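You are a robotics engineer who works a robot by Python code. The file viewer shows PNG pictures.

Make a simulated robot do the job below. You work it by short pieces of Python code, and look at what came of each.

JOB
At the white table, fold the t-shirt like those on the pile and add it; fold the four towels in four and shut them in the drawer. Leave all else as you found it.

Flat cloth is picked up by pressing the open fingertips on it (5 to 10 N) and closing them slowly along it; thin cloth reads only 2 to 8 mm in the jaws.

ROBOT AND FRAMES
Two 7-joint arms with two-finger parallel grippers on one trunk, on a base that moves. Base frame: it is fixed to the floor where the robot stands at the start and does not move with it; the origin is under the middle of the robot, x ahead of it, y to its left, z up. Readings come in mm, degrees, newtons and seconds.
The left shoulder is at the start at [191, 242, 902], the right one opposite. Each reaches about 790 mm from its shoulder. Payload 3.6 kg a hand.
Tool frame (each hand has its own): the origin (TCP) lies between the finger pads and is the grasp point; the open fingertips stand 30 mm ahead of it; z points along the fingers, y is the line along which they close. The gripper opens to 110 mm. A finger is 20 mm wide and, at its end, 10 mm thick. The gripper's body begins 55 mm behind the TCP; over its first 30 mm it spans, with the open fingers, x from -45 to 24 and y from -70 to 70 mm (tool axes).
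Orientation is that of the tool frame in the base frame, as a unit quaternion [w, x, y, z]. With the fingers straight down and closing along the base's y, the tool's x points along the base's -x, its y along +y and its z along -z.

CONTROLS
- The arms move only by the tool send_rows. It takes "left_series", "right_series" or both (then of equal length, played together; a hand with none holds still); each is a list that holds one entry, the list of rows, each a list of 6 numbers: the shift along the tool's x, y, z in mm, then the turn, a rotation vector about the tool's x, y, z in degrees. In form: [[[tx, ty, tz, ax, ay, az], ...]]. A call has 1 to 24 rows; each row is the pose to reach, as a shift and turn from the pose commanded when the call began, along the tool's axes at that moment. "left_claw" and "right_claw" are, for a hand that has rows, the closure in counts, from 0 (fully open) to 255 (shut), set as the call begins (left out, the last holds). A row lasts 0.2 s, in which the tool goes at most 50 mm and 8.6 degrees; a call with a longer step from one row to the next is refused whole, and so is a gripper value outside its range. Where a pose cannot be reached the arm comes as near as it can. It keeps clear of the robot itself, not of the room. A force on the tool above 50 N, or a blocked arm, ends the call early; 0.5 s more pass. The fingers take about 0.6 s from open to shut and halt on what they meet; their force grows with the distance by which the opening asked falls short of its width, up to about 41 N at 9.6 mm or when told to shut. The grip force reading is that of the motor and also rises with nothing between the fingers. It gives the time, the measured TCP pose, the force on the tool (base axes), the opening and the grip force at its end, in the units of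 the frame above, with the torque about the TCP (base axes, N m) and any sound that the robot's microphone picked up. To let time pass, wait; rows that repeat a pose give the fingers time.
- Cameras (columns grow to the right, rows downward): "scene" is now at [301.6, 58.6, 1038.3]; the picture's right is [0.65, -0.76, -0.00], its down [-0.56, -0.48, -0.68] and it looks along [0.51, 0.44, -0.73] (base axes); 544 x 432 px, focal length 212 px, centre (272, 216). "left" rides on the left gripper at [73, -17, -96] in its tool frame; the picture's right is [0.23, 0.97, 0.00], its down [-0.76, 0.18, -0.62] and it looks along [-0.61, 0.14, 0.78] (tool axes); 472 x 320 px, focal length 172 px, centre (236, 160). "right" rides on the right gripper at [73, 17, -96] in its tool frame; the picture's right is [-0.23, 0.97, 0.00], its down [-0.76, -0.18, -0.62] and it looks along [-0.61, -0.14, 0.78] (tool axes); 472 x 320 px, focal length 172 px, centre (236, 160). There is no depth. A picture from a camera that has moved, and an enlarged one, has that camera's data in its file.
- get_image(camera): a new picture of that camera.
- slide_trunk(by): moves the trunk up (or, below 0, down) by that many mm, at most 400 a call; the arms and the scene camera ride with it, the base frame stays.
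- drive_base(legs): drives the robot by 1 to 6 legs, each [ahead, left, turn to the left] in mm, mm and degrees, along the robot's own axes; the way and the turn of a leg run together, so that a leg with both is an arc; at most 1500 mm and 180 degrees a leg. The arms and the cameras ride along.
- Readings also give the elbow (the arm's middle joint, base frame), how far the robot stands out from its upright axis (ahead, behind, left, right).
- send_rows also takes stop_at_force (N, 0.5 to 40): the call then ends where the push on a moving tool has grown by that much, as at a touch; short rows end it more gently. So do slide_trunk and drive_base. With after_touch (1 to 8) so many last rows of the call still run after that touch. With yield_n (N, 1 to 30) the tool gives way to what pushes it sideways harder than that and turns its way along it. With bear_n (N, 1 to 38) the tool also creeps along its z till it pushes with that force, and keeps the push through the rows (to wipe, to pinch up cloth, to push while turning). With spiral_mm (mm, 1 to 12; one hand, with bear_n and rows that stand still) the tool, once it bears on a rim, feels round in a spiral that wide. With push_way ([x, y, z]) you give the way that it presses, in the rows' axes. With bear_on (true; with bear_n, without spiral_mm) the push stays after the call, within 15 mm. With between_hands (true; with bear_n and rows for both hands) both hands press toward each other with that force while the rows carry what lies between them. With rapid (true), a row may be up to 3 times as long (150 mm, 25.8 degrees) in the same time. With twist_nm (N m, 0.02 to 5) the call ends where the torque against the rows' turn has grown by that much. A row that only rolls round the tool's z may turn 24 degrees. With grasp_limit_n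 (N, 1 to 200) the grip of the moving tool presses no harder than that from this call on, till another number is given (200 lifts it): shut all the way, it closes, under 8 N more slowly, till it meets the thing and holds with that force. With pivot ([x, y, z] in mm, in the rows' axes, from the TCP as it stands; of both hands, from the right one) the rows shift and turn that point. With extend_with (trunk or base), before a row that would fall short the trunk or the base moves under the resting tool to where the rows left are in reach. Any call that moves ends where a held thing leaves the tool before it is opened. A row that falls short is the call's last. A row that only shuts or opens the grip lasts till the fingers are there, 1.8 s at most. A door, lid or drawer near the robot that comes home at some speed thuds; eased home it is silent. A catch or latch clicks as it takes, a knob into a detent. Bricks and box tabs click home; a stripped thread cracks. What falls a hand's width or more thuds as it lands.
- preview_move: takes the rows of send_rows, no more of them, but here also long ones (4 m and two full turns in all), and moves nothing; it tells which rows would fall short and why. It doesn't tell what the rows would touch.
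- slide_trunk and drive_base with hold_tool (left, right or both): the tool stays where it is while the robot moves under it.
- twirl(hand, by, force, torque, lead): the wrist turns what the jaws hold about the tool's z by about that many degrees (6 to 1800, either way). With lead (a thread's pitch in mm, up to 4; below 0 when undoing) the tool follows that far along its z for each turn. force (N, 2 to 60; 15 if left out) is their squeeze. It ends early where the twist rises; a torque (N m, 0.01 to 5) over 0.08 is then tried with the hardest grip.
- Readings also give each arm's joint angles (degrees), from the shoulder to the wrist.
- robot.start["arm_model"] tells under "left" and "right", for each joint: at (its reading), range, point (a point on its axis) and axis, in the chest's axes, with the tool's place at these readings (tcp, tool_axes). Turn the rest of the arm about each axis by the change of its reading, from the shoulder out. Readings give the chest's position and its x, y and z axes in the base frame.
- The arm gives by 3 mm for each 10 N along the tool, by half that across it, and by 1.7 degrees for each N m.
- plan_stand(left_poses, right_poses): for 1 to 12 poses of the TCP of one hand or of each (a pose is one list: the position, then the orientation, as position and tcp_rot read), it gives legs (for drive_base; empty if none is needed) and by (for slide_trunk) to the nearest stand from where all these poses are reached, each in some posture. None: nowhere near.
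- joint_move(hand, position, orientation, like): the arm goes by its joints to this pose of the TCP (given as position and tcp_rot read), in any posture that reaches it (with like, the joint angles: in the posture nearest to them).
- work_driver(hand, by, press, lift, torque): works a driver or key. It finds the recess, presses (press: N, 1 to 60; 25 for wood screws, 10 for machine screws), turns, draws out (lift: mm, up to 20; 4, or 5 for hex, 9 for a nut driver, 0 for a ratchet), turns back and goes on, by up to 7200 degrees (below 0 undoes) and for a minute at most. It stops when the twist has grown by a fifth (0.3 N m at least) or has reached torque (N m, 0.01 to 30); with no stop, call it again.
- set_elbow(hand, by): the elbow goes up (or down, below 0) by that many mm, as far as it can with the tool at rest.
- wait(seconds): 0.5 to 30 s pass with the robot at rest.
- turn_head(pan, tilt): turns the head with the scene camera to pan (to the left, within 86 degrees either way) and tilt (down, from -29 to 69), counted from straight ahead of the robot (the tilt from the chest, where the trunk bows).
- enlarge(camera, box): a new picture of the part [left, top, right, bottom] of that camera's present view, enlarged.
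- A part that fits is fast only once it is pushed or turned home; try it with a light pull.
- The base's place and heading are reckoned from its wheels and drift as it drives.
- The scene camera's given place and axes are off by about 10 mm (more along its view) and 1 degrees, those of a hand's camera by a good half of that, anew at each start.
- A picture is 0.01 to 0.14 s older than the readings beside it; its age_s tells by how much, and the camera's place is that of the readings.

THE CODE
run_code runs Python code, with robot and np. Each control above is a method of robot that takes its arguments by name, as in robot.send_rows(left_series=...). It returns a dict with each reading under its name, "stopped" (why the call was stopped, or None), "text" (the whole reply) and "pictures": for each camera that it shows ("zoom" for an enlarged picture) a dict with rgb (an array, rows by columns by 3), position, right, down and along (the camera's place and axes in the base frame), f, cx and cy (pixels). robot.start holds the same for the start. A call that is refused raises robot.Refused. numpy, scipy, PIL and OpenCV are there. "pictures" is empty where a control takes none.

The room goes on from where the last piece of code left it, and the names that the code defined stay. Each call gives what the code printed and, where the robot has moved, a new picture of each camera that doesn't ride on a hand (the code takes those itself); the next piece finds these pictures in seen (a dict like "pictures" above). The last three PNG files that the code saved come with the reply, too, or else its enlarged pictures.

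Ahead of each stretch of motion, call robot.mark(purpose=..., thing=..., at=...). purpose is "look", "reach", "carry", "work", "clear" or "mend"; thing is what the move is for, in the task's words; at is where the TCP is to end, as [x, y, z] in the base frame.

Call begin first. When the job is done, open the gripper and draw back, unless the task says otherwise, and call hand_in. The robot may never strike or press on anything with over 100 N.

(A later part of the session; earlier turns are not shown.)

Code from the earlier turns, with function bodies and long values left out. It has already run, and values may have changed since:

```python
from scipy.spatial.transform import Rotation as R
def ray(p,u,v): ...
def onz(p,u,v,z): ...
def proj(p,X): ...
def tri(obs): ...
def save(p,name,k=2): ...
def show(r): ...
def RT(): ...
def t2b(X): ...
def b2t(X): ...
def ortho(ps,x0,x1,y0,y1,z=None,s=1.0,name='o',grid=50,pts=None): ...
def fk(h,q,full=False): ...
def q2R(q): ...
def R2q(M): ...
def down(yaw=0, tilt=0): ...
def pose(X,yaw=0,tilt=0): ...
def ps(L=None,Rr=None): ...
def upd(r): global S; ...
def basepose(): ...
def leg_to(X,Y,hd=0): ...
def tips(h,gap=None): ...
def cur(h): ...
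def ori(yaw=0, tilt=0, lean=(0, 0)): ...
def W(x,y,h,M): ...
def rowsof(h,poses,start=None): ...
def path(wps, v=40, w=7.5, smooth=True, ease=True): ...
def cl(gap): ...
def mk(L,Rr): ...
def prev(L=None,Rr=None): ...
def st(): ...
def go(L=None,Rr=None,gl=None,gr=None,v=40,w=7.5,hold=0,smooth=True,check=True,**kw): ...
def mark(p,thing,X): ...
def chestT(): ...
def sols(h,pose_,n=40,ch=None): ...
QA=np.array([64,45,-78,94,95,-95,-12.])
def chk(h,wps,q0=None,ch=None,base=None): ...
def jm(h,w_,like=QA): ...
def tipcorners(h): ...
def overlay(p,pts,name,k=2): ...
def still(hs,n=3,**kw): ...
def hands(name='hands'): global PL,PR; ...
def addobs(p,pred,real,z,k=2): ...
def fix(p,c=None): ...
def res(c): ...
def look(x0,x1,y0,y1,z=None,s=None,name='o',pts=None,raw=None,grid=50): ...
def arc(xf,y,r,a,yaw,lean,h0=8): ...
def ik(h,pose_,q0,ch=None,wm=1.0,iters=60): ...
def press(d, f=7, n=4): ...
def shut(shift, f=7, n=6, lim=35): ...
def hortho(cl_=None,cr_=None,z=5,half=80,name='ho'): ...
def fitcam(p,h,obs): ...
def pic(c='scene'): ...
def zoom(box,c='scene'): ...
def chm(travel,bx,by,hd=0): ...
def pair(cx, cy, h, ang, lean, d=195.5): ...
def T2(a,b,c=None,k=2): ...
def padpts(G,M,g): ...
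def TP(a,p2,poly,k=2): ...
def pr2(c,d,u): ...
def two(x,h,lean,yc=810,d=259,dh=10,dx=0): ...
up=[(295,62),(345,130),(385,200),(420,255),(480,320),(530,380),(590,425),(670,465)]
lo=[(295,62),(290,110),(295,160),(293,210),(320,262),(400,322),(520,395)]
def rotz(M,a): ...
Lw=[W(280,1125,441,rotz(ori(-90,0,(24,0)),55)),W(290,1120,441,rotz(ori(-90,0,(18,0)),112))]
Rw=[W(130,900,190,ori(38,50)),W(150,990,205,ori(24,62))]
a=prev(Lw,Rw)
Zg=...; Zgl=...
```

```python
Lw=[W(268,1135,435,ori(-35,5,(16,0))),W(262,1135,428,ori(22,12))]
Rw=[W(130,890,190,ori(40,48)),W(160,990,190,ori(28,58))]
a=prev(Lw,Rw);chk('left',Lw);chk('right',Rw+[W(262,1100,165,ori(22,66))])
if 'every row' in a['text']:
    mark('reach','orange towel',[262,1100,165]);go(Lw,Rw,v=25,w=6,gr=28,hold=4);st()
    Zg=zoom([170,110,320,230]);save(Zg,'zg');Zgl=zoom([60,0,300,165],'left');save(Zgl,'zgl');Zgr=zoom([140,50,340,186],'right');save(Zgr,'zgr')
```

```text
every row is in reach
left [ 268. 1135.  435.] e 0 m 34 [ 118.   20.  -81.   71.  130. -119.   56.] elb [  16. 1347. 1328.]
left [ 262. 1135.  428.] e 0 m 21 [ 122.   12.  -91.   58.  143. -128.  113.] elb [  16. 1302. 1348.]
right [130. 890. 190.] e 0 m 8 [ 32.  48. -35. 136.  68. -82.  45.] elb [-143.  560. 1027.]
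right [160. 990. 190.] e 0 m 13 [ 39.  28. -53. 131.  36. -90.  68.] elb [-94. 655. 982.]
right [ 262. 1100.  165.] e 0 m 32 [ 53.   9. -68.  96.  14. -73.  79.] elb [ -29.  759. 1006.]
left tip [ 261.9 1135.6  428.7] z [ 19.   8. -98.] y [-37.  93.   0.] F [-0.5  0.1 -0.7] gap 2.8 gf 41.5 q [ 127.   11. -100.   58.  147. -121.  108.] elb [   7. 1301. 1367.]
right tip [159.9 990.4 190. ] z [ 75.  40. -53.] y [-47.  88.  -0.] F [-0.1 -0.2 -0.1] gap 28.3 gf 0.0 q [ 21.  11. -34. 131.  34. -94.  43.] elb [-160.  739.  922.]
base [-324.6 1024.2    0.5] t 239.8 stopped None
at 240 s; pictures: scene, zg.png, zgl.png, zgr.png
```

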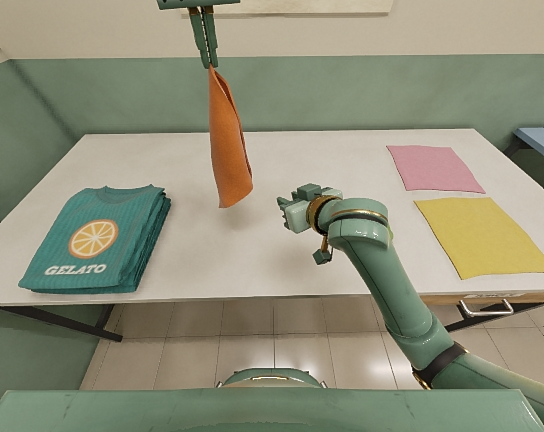

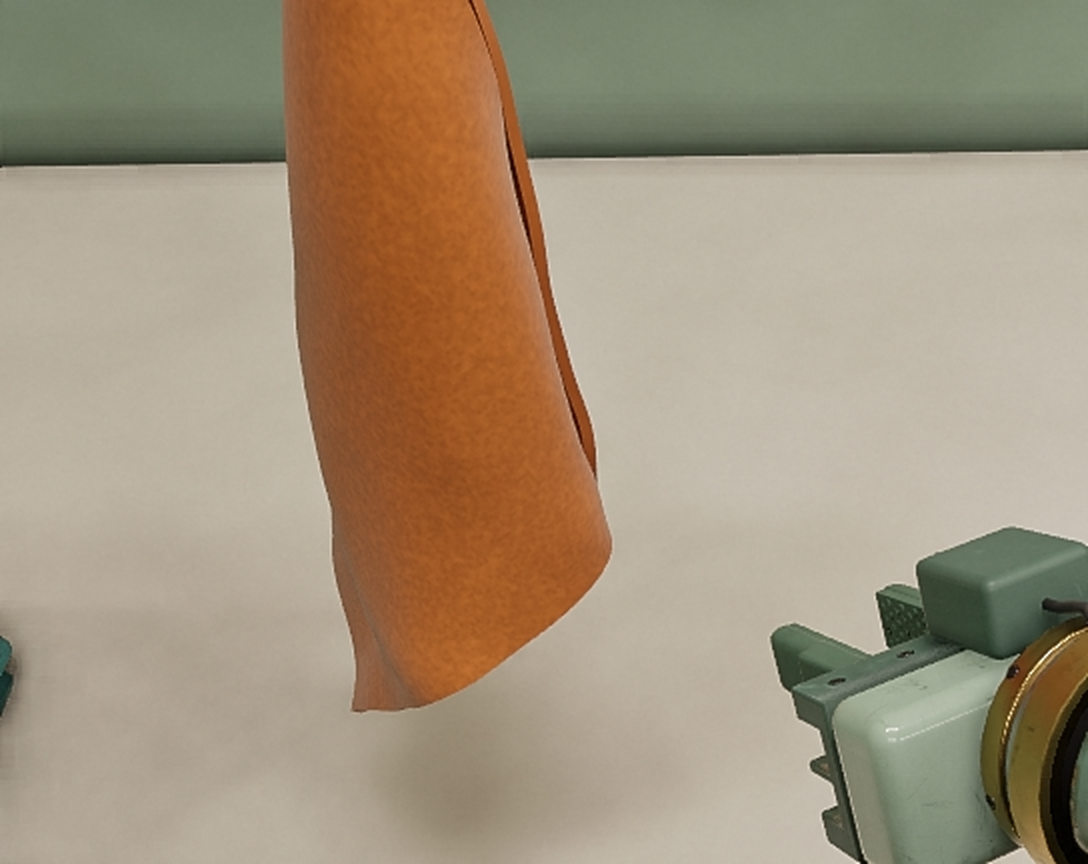

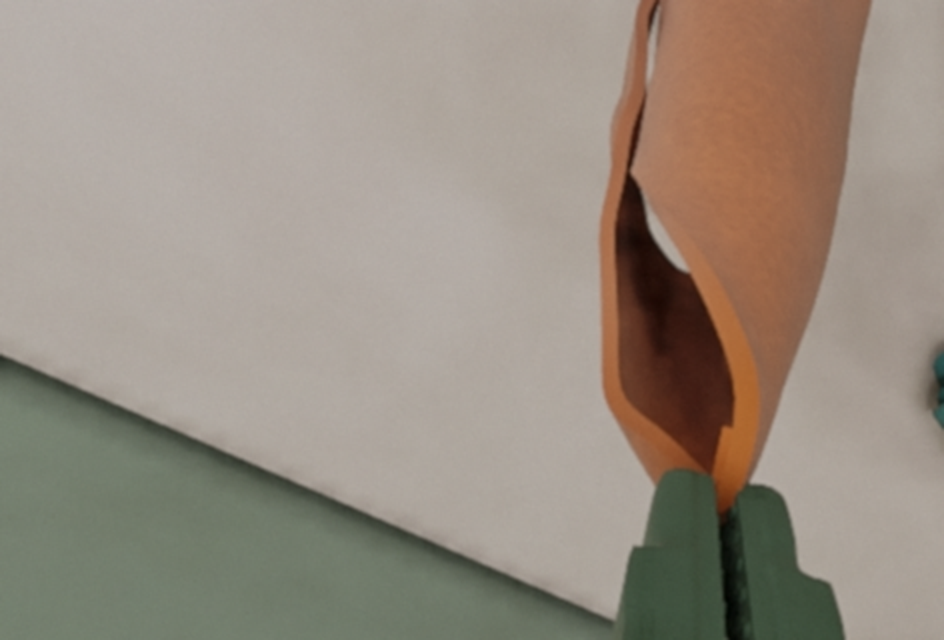

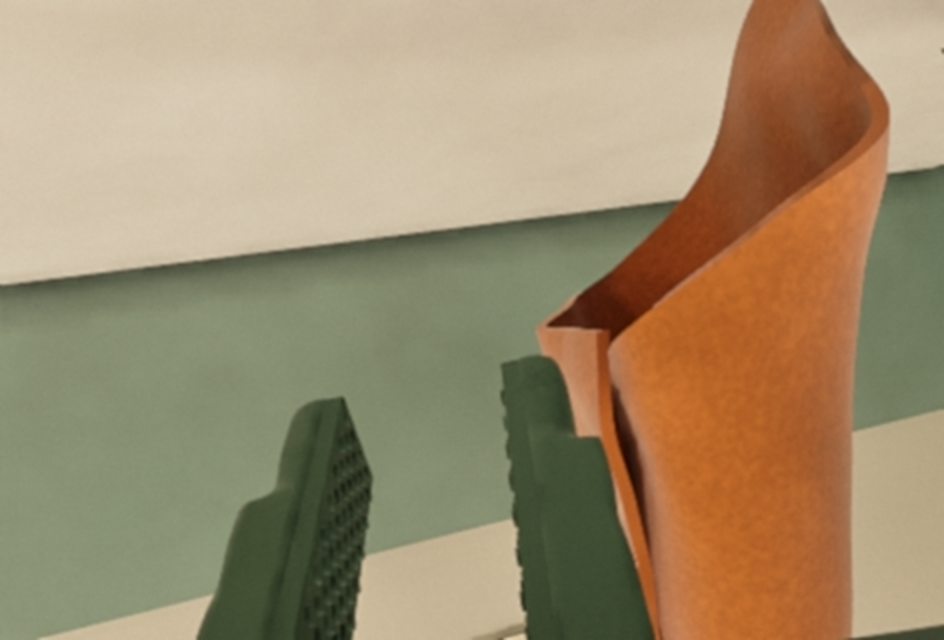

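```python
def chm(travel,bx,by,hd=0):
    pt=np.radians(np.interp(travel,[25,209,324,400,520,760],[28.8,14.05,7.3,4.2,1.2,0]));Rz=R.from_euler('z',hd,degrees=True).as_matrix()
    return np.array([bx,by,0])+Rz@np.array([361*np.sin(pt),0,886+travel]),Rz@R.from_euler('y',pt).as_matrix()
for tv in[330,430,520]:
    ch=chm(tv,-325,1024);print(tv)
    for w_ in [W(170,1150,410,ori(10,-25)),W(200,1180,410,ori(-30,-25)),W(220,1180,410,ori(-60,-30,(15,0))),W(230,1200,410,ori(-90,-35,(20,0)))]: chk('left',[w_],ch=ch)
    chk('right',[W(190,1110,150,ori(25,62))],QA,ch=ch)
```

```text
330
left [ 170. 1150.  410.] e 66 m 2 [ 113.   25.  -81.   74.  162. -134.  117.] elb [  21. 1373. 1297.]
left [ 200. 1180.  410.] e 68 m 2 [ 122.   18.  -99.   65.  162. -140.   69.] elb [  18. 1333. 1338.]
left [ 220. 1180.  410.] e 9 m 2 [ 130.    8. -111.   62.  162. -142.   43.] elb [   8. 1285. 1373.]
left [ 230. 1200.  410.] e 0 m 22 [ 133.   12. -113.   80.  142. -134.   21.] elb [  -3. 1307. 1386.]
right [ 190. 1110.  150.] e 0 m 32 [ 45.   9. -68. 107.  16. -83.  78.] elb [-60. 758. 975.]
430
left [ 170. 1150.  410.] e 27 m 2 [  99.   20.  -81.   64.  162. -141.  114.] elb [  17. 1346. 1347.]
left [ 200. 1180.  410.] e 28 m 2 [ 105.   11.  -95.   51.  162. -149.   70.] elb [  22. 1299. 1375.]
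left [ 220. 1180.  410.] e 0 m 16 [ 112.    9. -108.   61.  148. -136.   41.] elb [  14. 1284. 1409.]
left [ 230. 1200.  410.] e 0 m 35 [ 115.   13. -110.   81.  127. -129.   23.] elb [   8. 1311. 1418.]
right [ 190. 1110.  150.] e 0 m 31 [ 36.   8. -70.  89.  -0. -61.  76.] elb [-108.  766. 1056.]
520
left [ 170. 1150.  410.] e 0 m 4 [  91.   14.  -90.   50.  160. -137.  101.] elb [  12. 1312. 1406.]
left [ 200. 1180.  410.] e 0 m 7 [  93.    2.  -95.   31.  157. -150.   61.] elb [  14. 1247. 1411.]
left [ 220. 1180.  410.] e 0 m 31 [  96.    8. -101.   58.  132. -131.   39.] elb [  14. 1282. 1429.]
left [ 230. 1200.  410.] e 0 m 36 [  98.   13. -106.   77.  113. -127.   24.] elb [  11. 1309. 1435.]
right [ 190. 1110.  150.] e 0 m 26 [ 31.   3. -71.  67. -19. -42.  84.] elb [-133.  795. 1139.]
at 240 s; pictures: none, as the robot has not moved
```

```python
Lw=[W(245,1170,420,ori(-35,-5,(14,0))),W(230,1195,415,ori(-80,-38,(18,0)))]
Rw=[W(150,960,200,ori(35,56)),W(140,930,210,ori(45,55))]
a=prev(Lw,Rw);chk('left',Lw)
if 'every row' in a['text']:
    mark('work','orange towel',[230,1195,415]);go(Lw,Rw,v=25,w=6,hold=4);st()
    Zg=zoom([110,70,320,238]);save(Zg,'zg');Zgl=pic('left');save(Zgl,'zgl');Zgr=zoom([160,40,400,203],'right');save(Zgr,'zgr')
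```

```text
every row is in reach
left [ 245. 1170.  420.] e 0 m 19 [ 122.   20.  -90.   68.  145. -128.   58.] elb [   9. 1349. 1343.]
left [ 230. 1195.  415.] e 0 m 11 [ 132.    5. -117.   67.  153. -140.   26.] elb [  -2. 1270. 1385.]
left tip [ 230.2 1194.6  414.2] z [ 14.  60. -78.] y [94. 18. 30.] F [-0.8  0.  -0.4] gap 2.5 gf 41.3 q [ 131.    6. -115.   66.  154. -143.   29.] elb [   1. 1274. 1380.]
right tip [139.4 929.6 209.7] z [ 58.  58. -57.] y [-70.  71.  -0.] F [-0.1  0.3 -0.2] gap 28.3 gf 0.0 q [ 24.  29. -21. 135.  68. -91.  31.] elb [-154.  640.  957.]
base [-324.6 1024.2    0.5] t 244.9 stopped None
at 245 s; pictures: scene, zg.png, zgl.png, zgr.png
```

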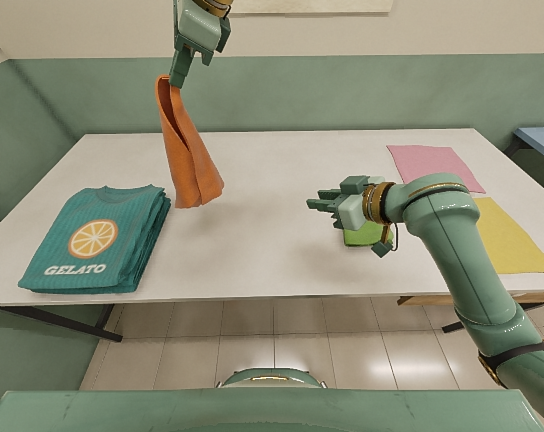

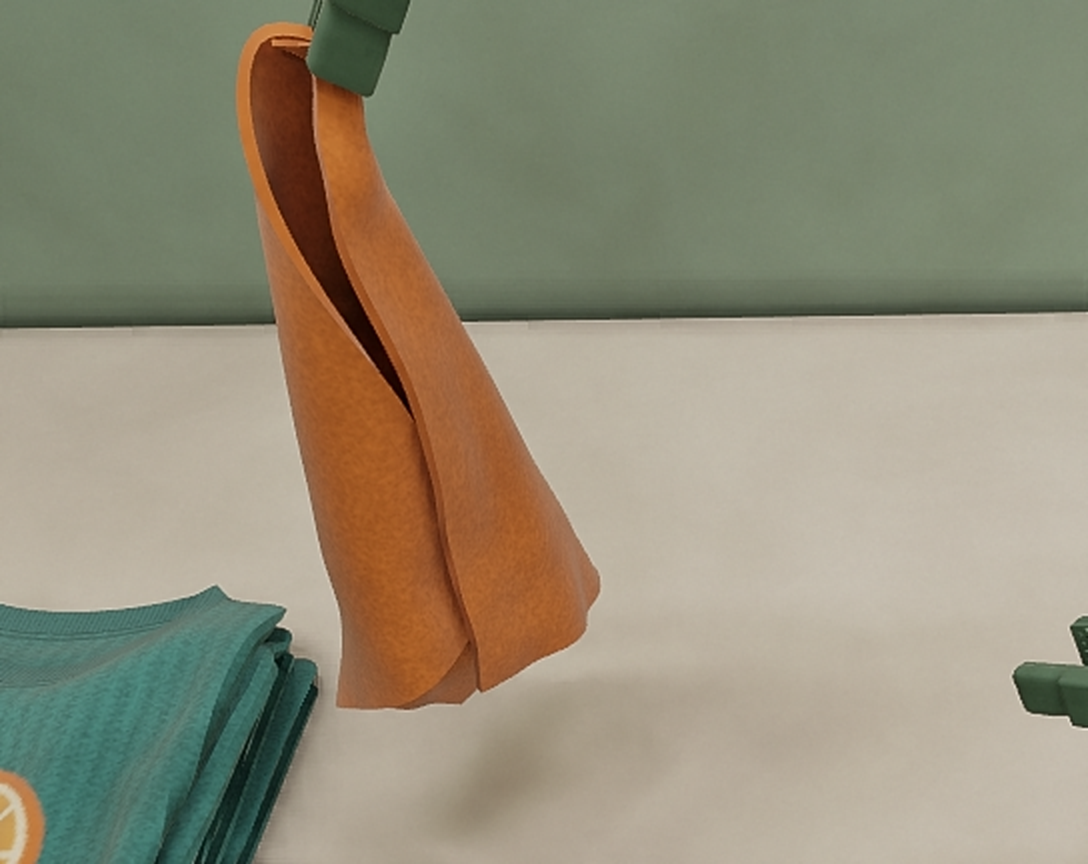

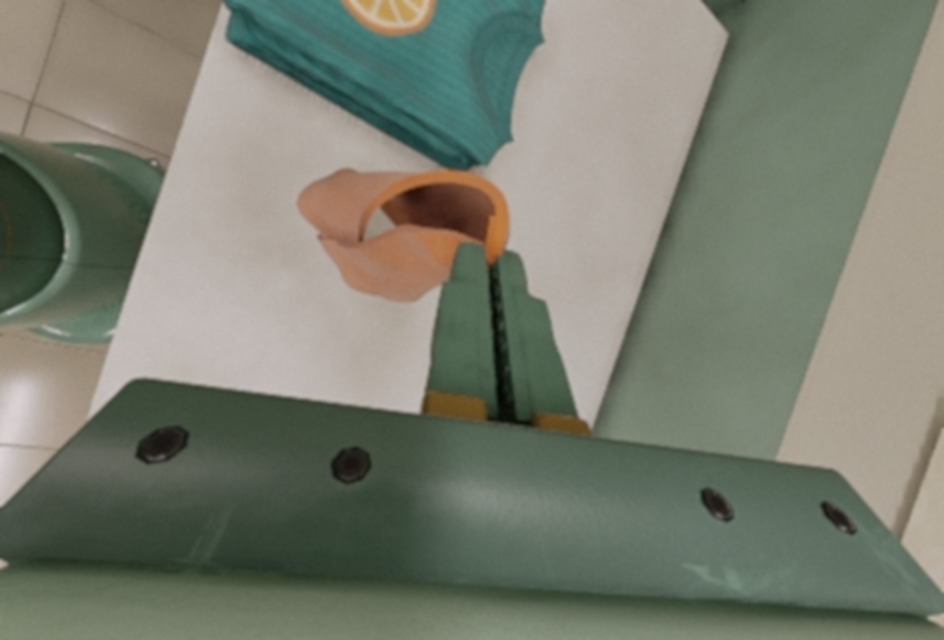

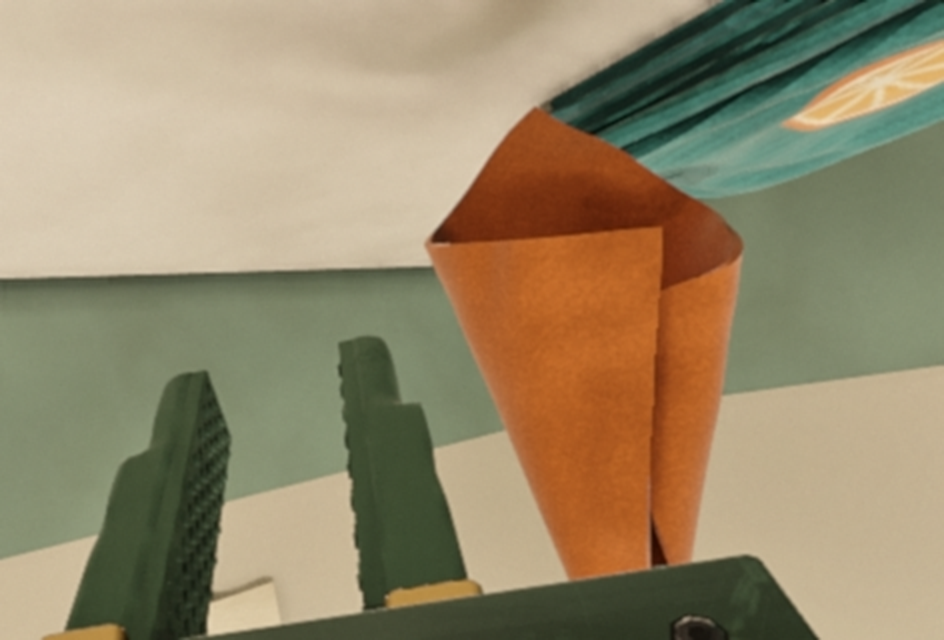

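```python
Zgl=zoom([130,60,280,162],'left');save(Zgl,'zgl')
B,e=T2((Zg,481,691),(Zgr,661,227));print('B',B,e)
lo=[(661,227),(560,236),(490,241),(428,243)];up=[(661,227),(659,300),(654,420),(650,560)]
for a in[(505,678),(535,660),(570,643)]: print('lo',TP((Zg,*a),Zgr,lo))
for a in[(473,640),(455,575),(437,480)]: print('up',TP((Zg,*a),Zgr,up))
inn=[(661,290),(700,275),(740,258)]
for a in[(466,645),(445,672),(420,697)]: print('inner',TP((Zg,*a),Zgr,inn))
```

```text
B [ 168.6 1197.2  154.2] [2.5 2.5]
lo (array([ 185.4, 1189.5,  148.5]), array([0., 0.]), array([614.4, 231.2]))
lo (array([ 200.7, 1177.8,  145.3]), array([0., 0.]), array([572.9, 234.8]))
lo (array([ 215.9, 1162.8,  142.1]), array([0.1, 0.1]), array([529.5, 238.2]))
up (array([ 170.5, 1190.9,  192.1]), array([0.2, 0.2]), array([658.6, 309.2]))
up (array([ 177.9, 1191.9,  225.2]), array([0.3, 0.3]), array([655.8, 376.9]))
up (array([ 184.7, 1187.9,  272. ]), array([0., 0.]), array([652.6, 470.3]))
inner (array([ 172.6, 1197.4,  183.7]), array([1.8, 1.8]), array([661., 290.]))
inner (array([ 160.6, 1205. ,  180.5]), array([0., 0.]), array([689. , 279.2]))
inner (array([ 148.1, 1214.6,  177.3]), array([0., 0.]), array([723.6, 265. ]))
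at 245 s; pictures: zgl.png
```

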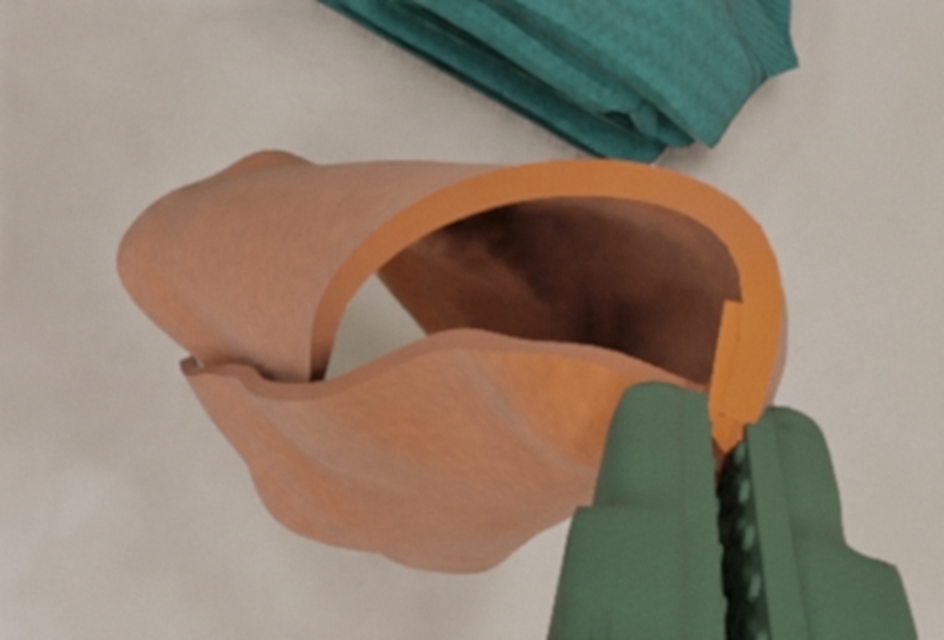

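```python
Ml=cur('left')[1]
for tv in[400,470]:
  ch=chm(tv,-325,1024);print(tv)
  for ang,(x,y) in[(15,(262,1150)),(25,(255,1150)),(35,(245,1150))]:
    chk('left',[W(x,y,420,rotz(Ml,ang))],ch=ch)
    Bn=np.array([x,y,160])+rotz(np.eye(3),ang)@np.array([-61,2,0]);Mb=ori(8,88)
    chk('right',[W(*(Bn+Mb[:,2]*22+[0,0,9]),Mb),W(*(Bn-Mb[:,2]*35+[0,0,9]),Mb)],ch=ch)
```

```text
400
left [ 262. 1150.  420.] e 6 m 4 [ 105.  -19.  -87.   11.  125. -159.   29.] elb [   1. 1136. 1339.]
right [ 224. 1139.  168.] e 0 m 16 [ 36.  -7. -75.  66. -42. -71. 116.] elb [-109.  850. 1030.]
right [ 168. 1131.  170.] e 0 m 19 [ 28.  -4. -73.  79. -46. -75. 111.] elb [-149.  830. 1004.]
left [ 255. 1150.  420.] e 17 m 2 [ 107.  -19. -110.   11.  156. -162.   42.] elb [   2. 1140. 1339.]
right [ 221. 1129.  168.] e 0 m 18 [ 35.  -5. -74.  70. -43. -71. 115.] elb [-114.  839. 1025.]
right [ 164. 1121.  170.] e 0 m 21 [ 26.  -2. -72.  82. -46. -75. 109.] elb [-155.  821.  999.]
left [ 245. 1150.  420.] e 28 m 2 [ 107.  -19. -115.    8.  162. -162.   49.] elb [   2. 1138. 1335.]
right [ 216. 1120.  168.] e 0 m 20 [ 34.  -3. -73.  73. -43. -71. 113.] elb [-120.  829. 1019.]
right [ 159. 1112.  170.] e 0 m 23 [ 24.  -0. -71.  84. -47. -74. 108.] elb [-163.  812.  995.]
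470
left [ 262. 1150.  420.] e 7 m 4 [  95.  -19.  -80.   11.  105. -145.   21.] elb [  -5. 1137. 1373.]
right [ 224. 1139.  168.] e 0 m 8 [ 35. -15. -77.  40. -55. -66. 136.] elb [-126.  892. 1112.]
right [ 168. 1131.  170.] e 0 m 15 [ 25.  -8. -74.  59. -57. -70. 126.] elb [-164.  855. 1078.]
left [ 255. 1150.  420.] e 18 m 5 [  95.  -18.  -83.   11.  116. -152.   35.] elb [  -4. 1140. 1374.]
right [ 221. 1129.  168.] e 0 m 11 [ 34. -12. -76.  45. -55. -66. 133.] elb [-129.  877. 1104.]
right [ 164. 1121.  170.] e 0 m 17 [ 24.  -6. -73.  62. -58. -70. 125.] elb [-169.  844. 1073.]
left [ 245. 1150.  420.] e 25 m 5 [  97.  -17.  -93.   11.  137. -159.   51.] elb [  -2. 1145. 1375.]
right [ 216. 1120.  168.] e 0 m 13 [ 32. -10. -75.  50. -55. -66. 131.] elb [-133.  862. 1096.]
right [ 159. 1112.  170.] e 0 m 19 [ 23.  -4. -72.  65. -58. -69. 123.] elb [-175.  833. 1068.]
at 245 s; pictures: none, as the robot has not moved
```

```python
for hd,tl in[(0,88),(8,88),(15,88),(8,78)]:
    Mb=ori(hd,tl);Gb=np.array([169,1197,154])+np.array([0.86,-0.51,0])*21+[0,0,9]
    print(hd,tl);chk('right',[W(*(Gb-Mb[:,2]*55),Mb),W(*Gb,Mb)]);prev(None,[W(130,1060,185,ori(25,72)),W(*(Gb-Mb[:,2]*55),Mb),W(*Gb,Mb)])
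```

```text
0 88
right [ 132. 1186.  165.] e 0 m 6 [  31.  -17.  -79.   78.  -35. -100.  112.] elb [-136.  901.  953.]
right [ 187. 1186.  163.] e 0 m 5 [ 40. -18. -78.  70. -30. -95. 115.] elb [-99. 905. 976.]
every row is in reach
8 88
right [ 133. 1179.  165.] e 0 m 13 [ 31. -10. -78.  87. -37. -89. 104.] elb [-134.  864.  940.]
right [ 187. 1186.  163.] e 0 m 11 [ 39. -12. -78.  78. -32. -86. 108.] elb [-96. 874. 965.]
every row is in reach
15 88
right [ 134. 1172.  165.] e 0 m 19 [ 30.  -4. -77.  94. -37. -80.  98.] elb [-132.  833.  934.]
right [ 187. 1186.  163.] e 0 m 16 [ 39.  -7. -77.  83. -33. -76. 103.] elb [-94. 848. 958.]
every row is in reach
8 78
right [ 134. 1179.  174.] e 0 m 12 [ 35. -11. -77.  93. -18. -98.  99.] elb [-116.  869.  951.]
right [ 187. 1186.  163.] e 0 m 12 [ 43. -11. -78.  83. -14. -93. 104.] elb [-78. 873. 977.]
every row is in reach
at 245 s; pictures: scene
```

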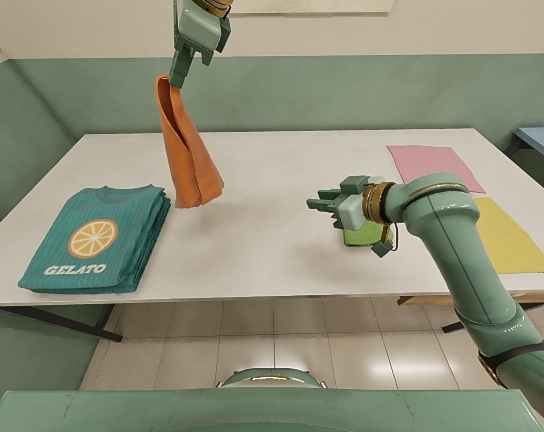

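```python
Mb=ori(2,88);Gb=np.array([189,1188,161.])
Rw=[W(120,1060,185,ori(25,72)),W(*(Gb-Mb[:,2]*62),Mb)]
a=prev(None,Rw)
if 'every row' in a['text']:
    mark('reach','orange towel',Gb);go(None,Rw,gr=28);st()
    Zg=zoom([150,140,270,236]);overlay(Zg,padpts(Gb,Mb,28),'zg');Zgr=zoom([140,60,340,196],'right');overlay(Zgr,padpts(Gb,Mb,28),'zgr');Zgl=zoom([130,60,280,162],'left');overlay(Zgl,padpts(Gb,Mb,28),'zgl')
```

```text
every row is in reach
left tip [ 230.  1194.7  414.4] z [ 14.  60. -78.] y [94. 18. 30.] F [ 0.1 -0.  -0.6] gap 2.5 gf 41.0 q [ 131.    6. -115.   67.  154. -143.   29.] elb [   1. 1274. 1380.]
right tip [ 126.9 1186.   164. ] z [100.   3.  -4.] y [ -3. 100.   0.] F [0.1 0.2 0.1] gap 28.3 gf 0.2 q [  39.  -14.  -88.   80.  -21. -109.  120.] elb [-103.  890.  968.]
base [-324.6 1024.2    0.5] t 249.2 stopped None
at 249 s; pictures: scene, zg.png, zgr.png, zgl.png
```

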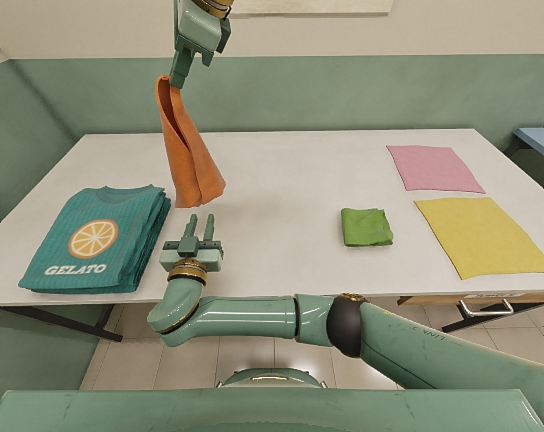

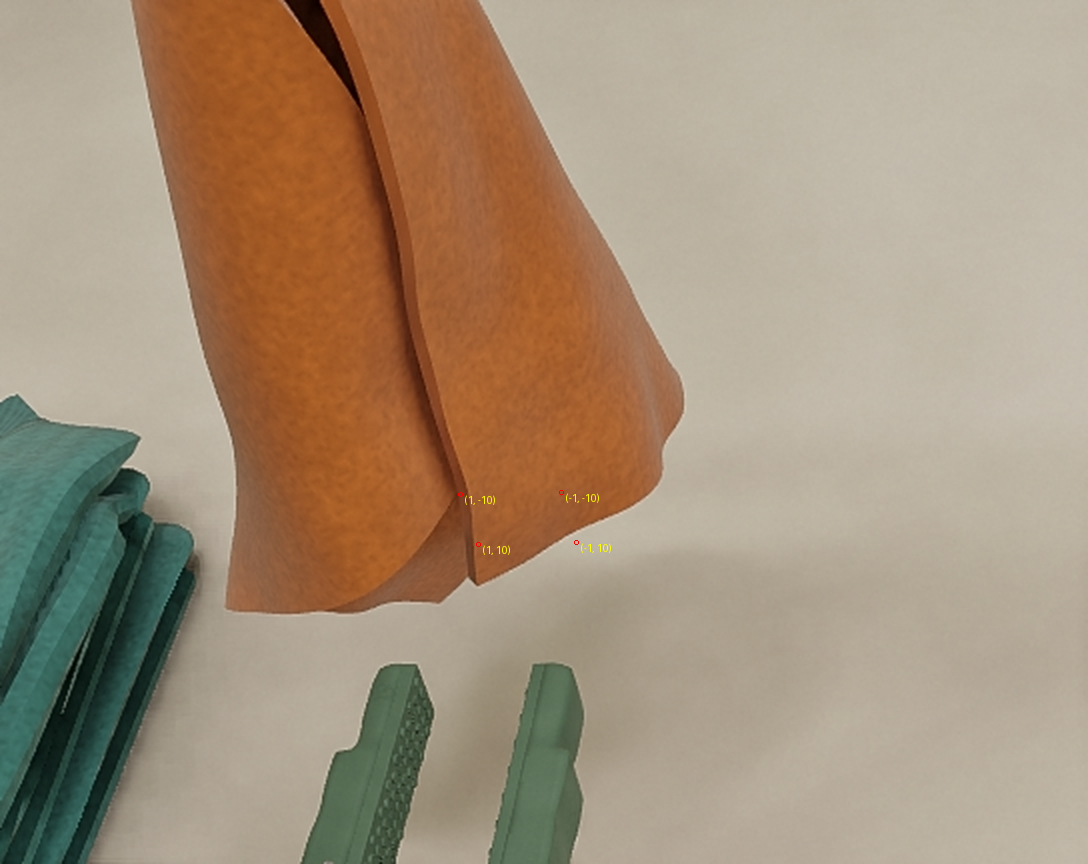

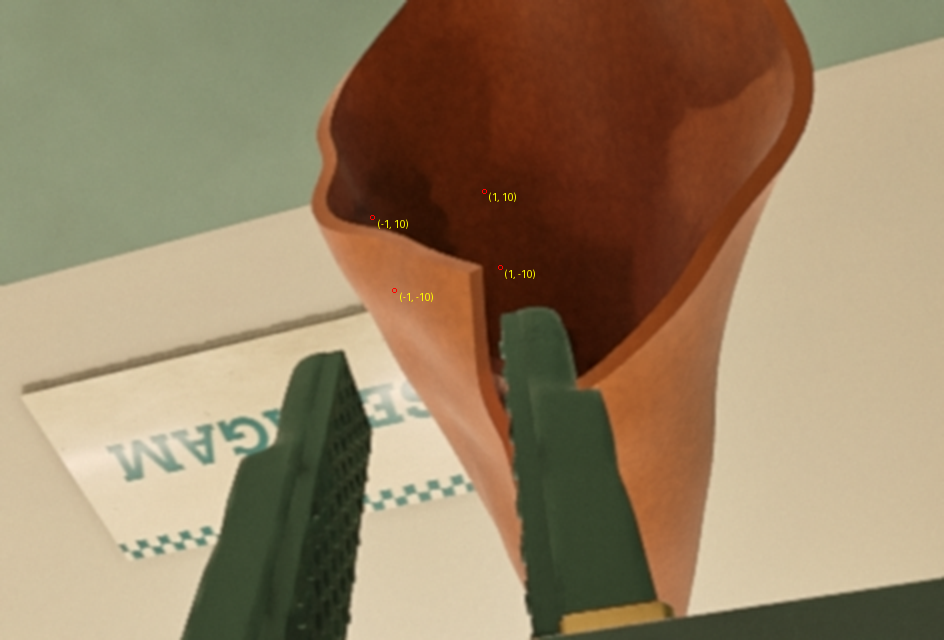

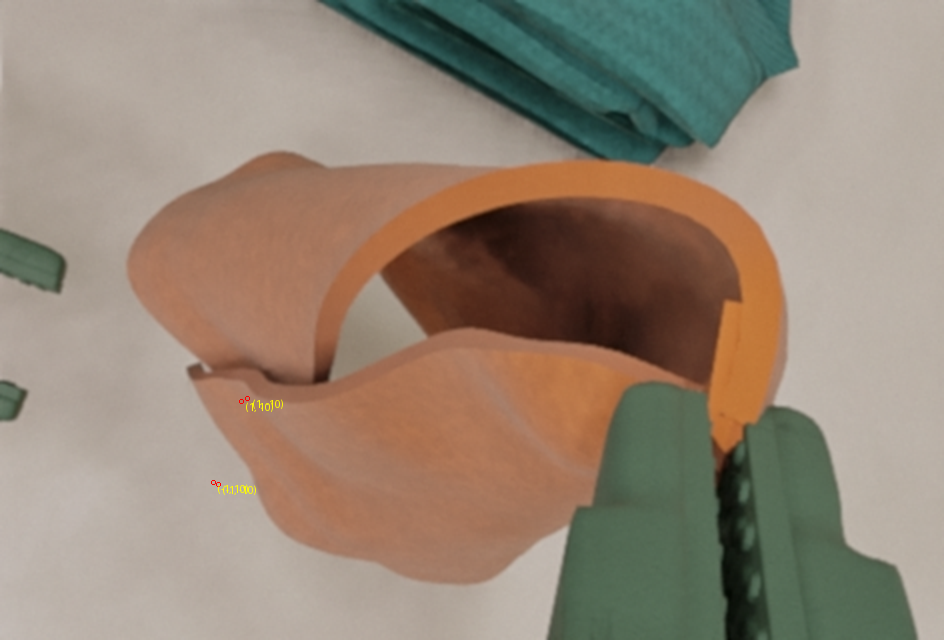

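```python
B,e=T2((Zg,474,582),(Zgr,476,265));print(B,e)
lo=[(476,265),(440,252),(400,235),(350,226),(320,215)]
for a in[(510,568),(545,545),(590,524)]: print('lo',TP((Zg,*a),Zgr,lo))
inn=[(580,385),(640,330),(700,262),(760,180)]
for a in[(455,505),(430,540),(400,572)]: print('inner',TP((Zg,*a),Zgr,inn))
tc=tipcorners('right');print(proj(Zg,tc[(1,-10,0)])*2,proj(Zg,tc[(-1,-10,0)])*2)
```

```text
[ 166.4 1196.7  159.7] [0.3 0.3]
lo (array([ 173.7, 1188.5,  157.2]), array([0., 0.]), array([436.9, 250.7]))
lo (array([ 183.8, 1180.9,  155.6]), array([0., 0.]), array([404.1, 236.7]))
lo (array([ 193.3, 1170. ,  154.1]), array([0.1, 0.1]), array([361.5, 228.1]))
inner (array([ 165.5, 1204.7,  191.9]), array([11.1, 11.1]), array([580., 385.]))
inner (array([ 156.8, 1207.2,  187.7]), array([7.9, 7.9]), array([580., 385.]))
inner (array([ 148.7, 1210.2,  184.1]), array([4.2, 4.2]), array([580., 385.]))
[413.8 661.7] [524.1 659.7]
at 249 s; pictures: none, as the robot has not moved
```

```python
Mb=ori(-4,88);Gb=np.array([187,1187,168.])
Rw=[W(160,1189,168,ori(-1,88)),W(*Gb,Mb)]
a=prev(None,Rw)
if 'every row' in a['text']:
    go(None,Rw,v=14);save(zoom([140,60,340,196],'right'),'z0')
    r=still(['right'],5,right_claw=255,grasp_limit_n=35);st()
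    save(zoom([150,140,270,236]),'zg');save(zoom([140,60,340,196],'right'),'z1')
```

```text
every row is in reach
left tip [ 230.1 1194.8  414.4] z [ 14.  60. -78.] y [94. 18. 30.] F [ 0.1  0.4 -0.5] gap 2.5 gf 40.7 q [ 131.    6. -115.   67.  154. -143.   29.] elb [   1. 1274. 1380.]
right tip [ 187.6 1187.1  168.1] z [100.  -7.  -3.] y [  7. 100.  -0.] F [ 0.1  0.1 -0.4] gap 3.0 gf 40.9 q [  51.  -20.  -90.   66.   -8. -111.  130.] elb [ -66.  916. 1012.]
base [-324.6 1024.2    0.5] t 253.2 stopped None
at 253 s; pictures: scene, z0.png, zg.png, z1.png
```

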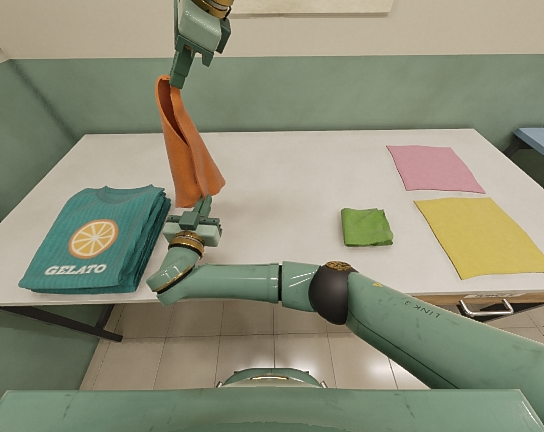

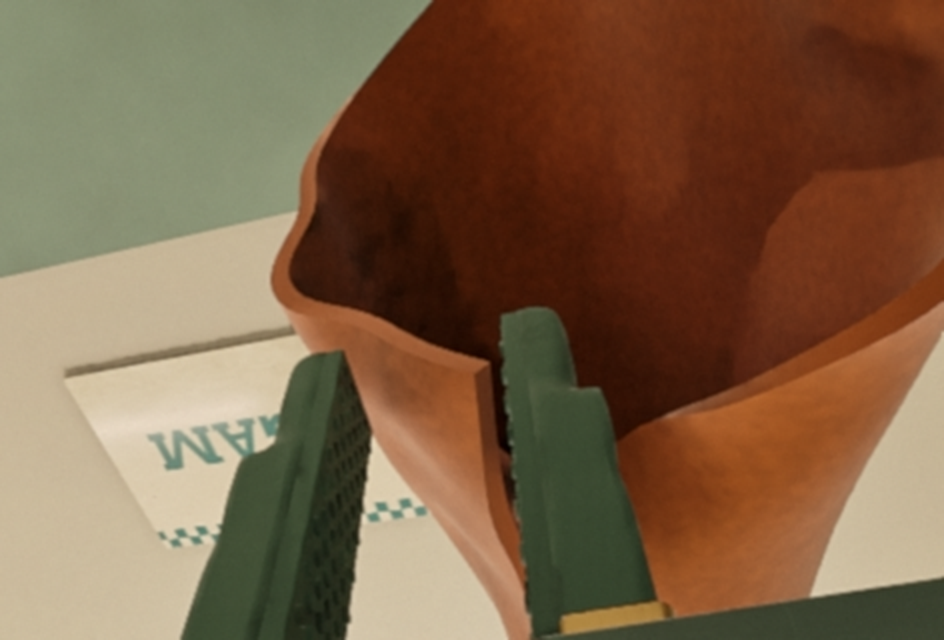

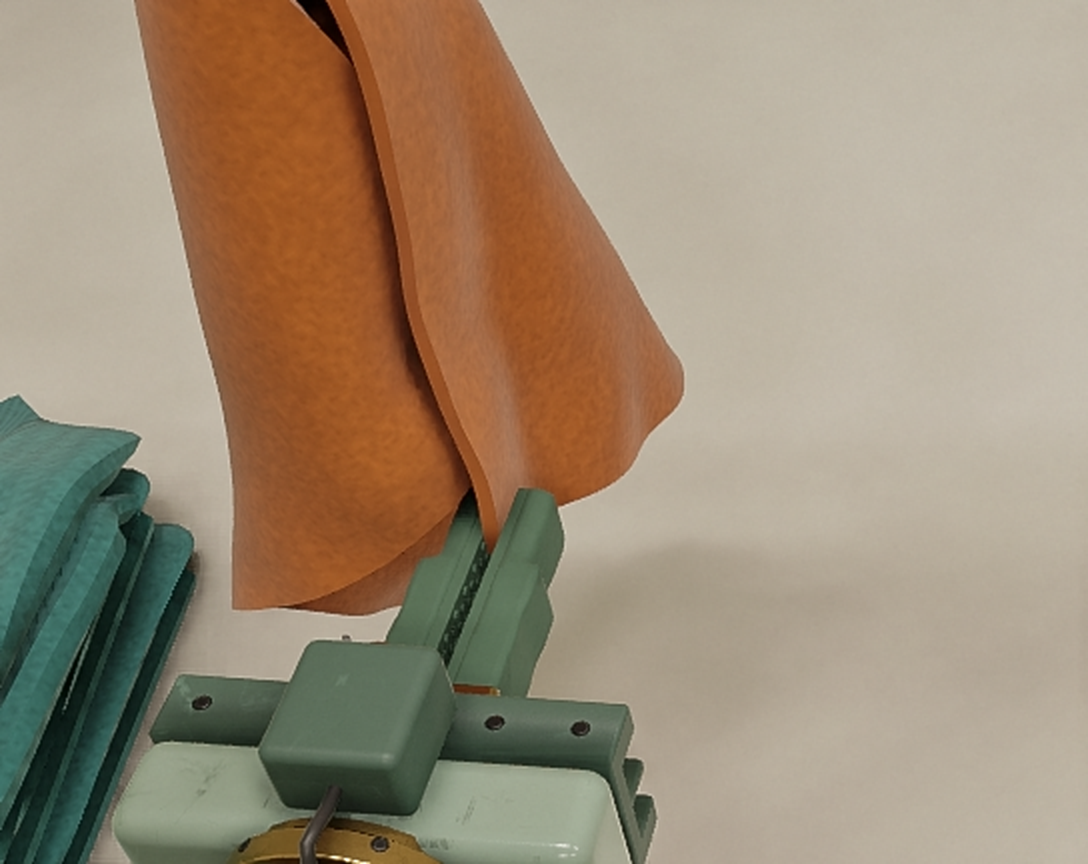

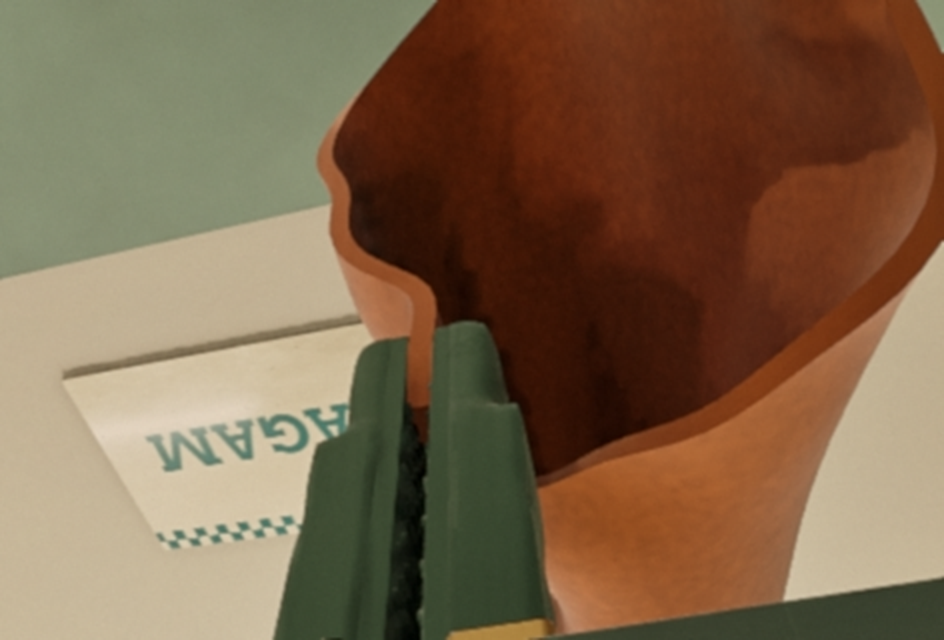

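```python
st()
p=pic('scene'); save(p,'s.png')
```

```text
left tip [ 230.1 1194.8  414.4] z [ 14.  60. -78.] y [94. 18. 30.] F [ 0.1  0.4 -0.5] gap 2.5 gf 40.7 q [ 131.    6. -115.   67.  154. -143.   29.] elb [   1. 1274. 1380.]
right tip [ 187.6 1187.1  168.1] z [100.  -7.  -3.] y [  7. 100.  -0.] F [ 0.1  0.1 -0.4] gap 3.0 gf 40.9 q [  51.  -20.  -90.   66.   -8. -111.  130.] elb [ -66.  916. 1012.]
base [-324.6 1024.2    0.5] t 253.2 stopped None
at 253 s; pictures: s.png.png
```

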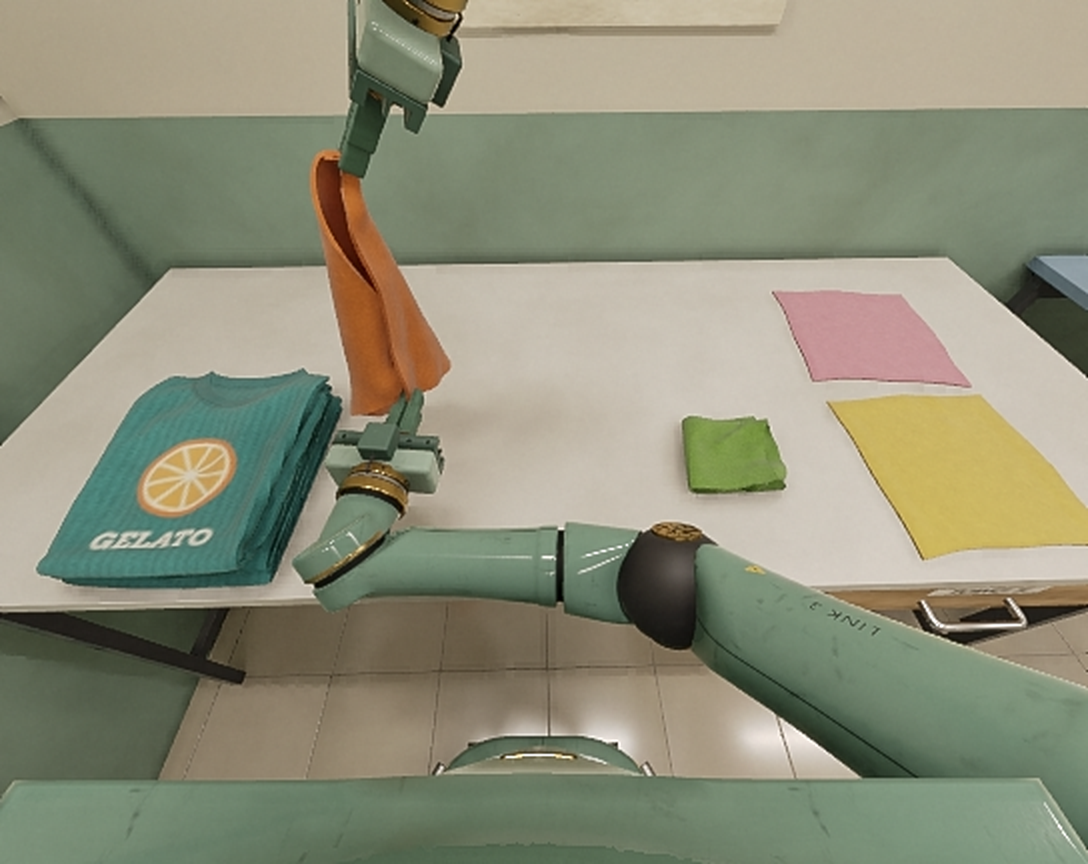

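```python
def ru(u,psi):
    u=np.array(u,float);u/=np.linalg.norm(u);a=np.array([1.,0,0]);a-=u*(a@u);a/=np.linalg.norm(a);b=np.cross(u,a)
    if b[2]>0:b=-b
    z=np.cos(np.radians(psi))*a+np.sin(np.radians(psi))*b;x=-u;y=np.cross(z,x);return np.column_stack([x,y,z])
Lp=[(205,1180,414),(170,1160,405),(135,1142,360),(110,1135,306)]
Rp=[(175,1078,194),(150,960,265),(125,902,309),(110,887,315)]
Lo=[ori(-82,-32,(14,0)),ori(-85,-22,(9,0)),ori(-88,-10,(4,0)),ori(-90)]
Ro=[ru(np.subtract(Lp[i],Rp[i]),ps) for i,ps in enumerate([25,55,78])]+[ori(90)]
Lw=[W(*p,M) for p,M in zip(Lp,Lo)];Rw=[W(*p,M) for p,M in zip(Rp,Ro)]
print([round(np.linalg.norm(a[0]-b[0])) for a,b in zip(Lw,Rw)])
for M in Ro: print(np.round(M.T*100))
lay=[two(*a,yc=1011,d=248,dh=-9) for a in[(122,270,2),(165,250,5),(225,205,9),(290,140,14)]]
chk('left',Lw+[a[0] for a in lay]);chk('right',Rw+[a[1] for a in lay])
prev(Lw+[a[0] for a in lay],Rw+[a[1] for a in lay]);
```

```text
[244, 245, 246, 248]
[[-12. -42. -90.]
 [-42.  84. -33.]
 [ 90.  34. -28.]]
[[ -8. -82. -57.]
 [-82.  38. -43.]
 [ 57.  43. -70.]]
[[ -4. -98. -21.]
 [-98.   8. -20.]
 [ 21.  20. -96.]]
[[  -0. -100.    0.]
 [-100.    0.    0.]
 [   0.    0. -100.]]
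left [ 205. 1180.  414.] e 0 m 8 [ 134.    8. -115.   73.  156. -136.   25.] elb [ -10. 1287. 1397.]
left [ 170. 1160.  405.] e 0 m 6 [ 135.   14. -109.   83.  158. -131.   23.] elb [ -15. 1319. 1397.]
left [ 135. 1142.  360.] e 0 m 12 [ 127.   23. -100.   95.  152. -121.   23.] elb [  -5. 1364. 1360.]
left [ 110. 1135.  306.] e 0 m 20 [ 116.   31.  -93.  105.  144. -112.   20.] elb [   2. 1403. 1305.]
left [ 122. 1135.  266.] e 0 m 30 [ 109.   31.  -93.  106.  134. -109.   20.] elb [   9. 1405. 1275.]
left [ 165. 1135.  246.] e 0 m 37 [ 104.   29.  -91.   99.  127. -109.   15.] elb [  18. 1394. 1251.]
left [ 225. 1135.  200.] e 0 m 48 [  94.   25.  -86.   88.  113. -107.    6.] elb [  28. 1374. 1203.]
left [ 290. 1135.  136.] e 0 m 41 [  82.   18.  -78.   71.   94. -100.   -9.] elb [  31. 1338. 1144.]
right [ 175. 1078.  194.] e 0 m 27 [ 49.  17. -77. 117.   5. -89.  74.] elb [-50. 722. 992.]
right [150. 960. 265.] e 0 m 12 [ 79.  44. -71. 132.  76. -87.  38.] elb [ -24.  587. 1151.]
right [125. 902. 309.] e 0 m 27 [ 107.   43.  -83.  117.  127. -103.   21.] elb [ -17.  591. 1265.]
right [110. 887. 315.] e 0 m 18 [ 118.   36.  -94.  107.  146. -114.   19.] elb [  -7.  623. 1309.]
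right [122. 887. 274.] e 0 m 28 [ 111.   37.  -93.  109.  136. -110.   18.] elb [   0.  621. 1280.]
right [165. 887. 254.] e 0 m 36 [ 106.   35.  -91.  102.  128. -110.   13.] elb [  11.  631. 1256.]
right [225. 887. 210.] e 0 m 49 [  95.   31.  -86.   91.  115. -107.    5.] elb [  24.  651. 1210.]
right [290. 887. 144.] e 0 m 47 [  83.   24.  -78.   75.   96. -101.   -9.] elb [  29.  685. 1149.]
every row is in reach
at 253 s; pictures: scene
```

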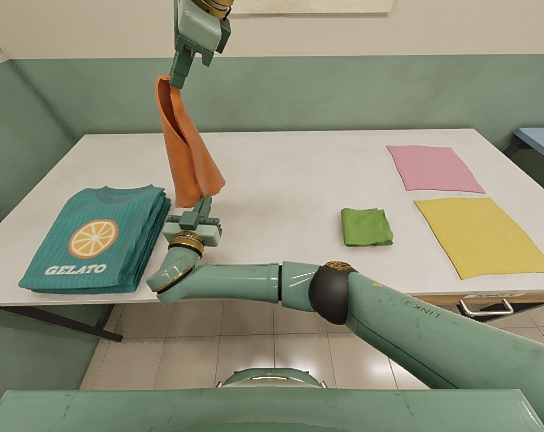

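```python
mark('work','orange towel: spread it between the hands',(110,887,315))
go(Lw,Rw,v=35,w=7)
st()
p=pic();save(p,'s');hands()
```

```text
left tip [ 110.  1134.9  305.5] z [   0.    0. -100.] y [100.  -0.   0.] F [-0.3 -1.5 -0.1] gap 2.5 gf 41.1 q [ 114.   31.  -92.  106.  144. -114.   22.] elb [   3. 1403. 1300.]
right tip [109.6 887.  315.9] z [   1.    0. -100.] y [-100.    0.   -1.] F [ 0.3  0.8 -0.2] gap 2.8 gf 40.8 q [ 126.   35. -104.  108.  145. -104.   12.] elb [ -19.  626. 1341.]
base [-324.6 1024.2    0.5] t 257.5 stopped None
at 258 s; pictures: scene, s.png, hands.png
```

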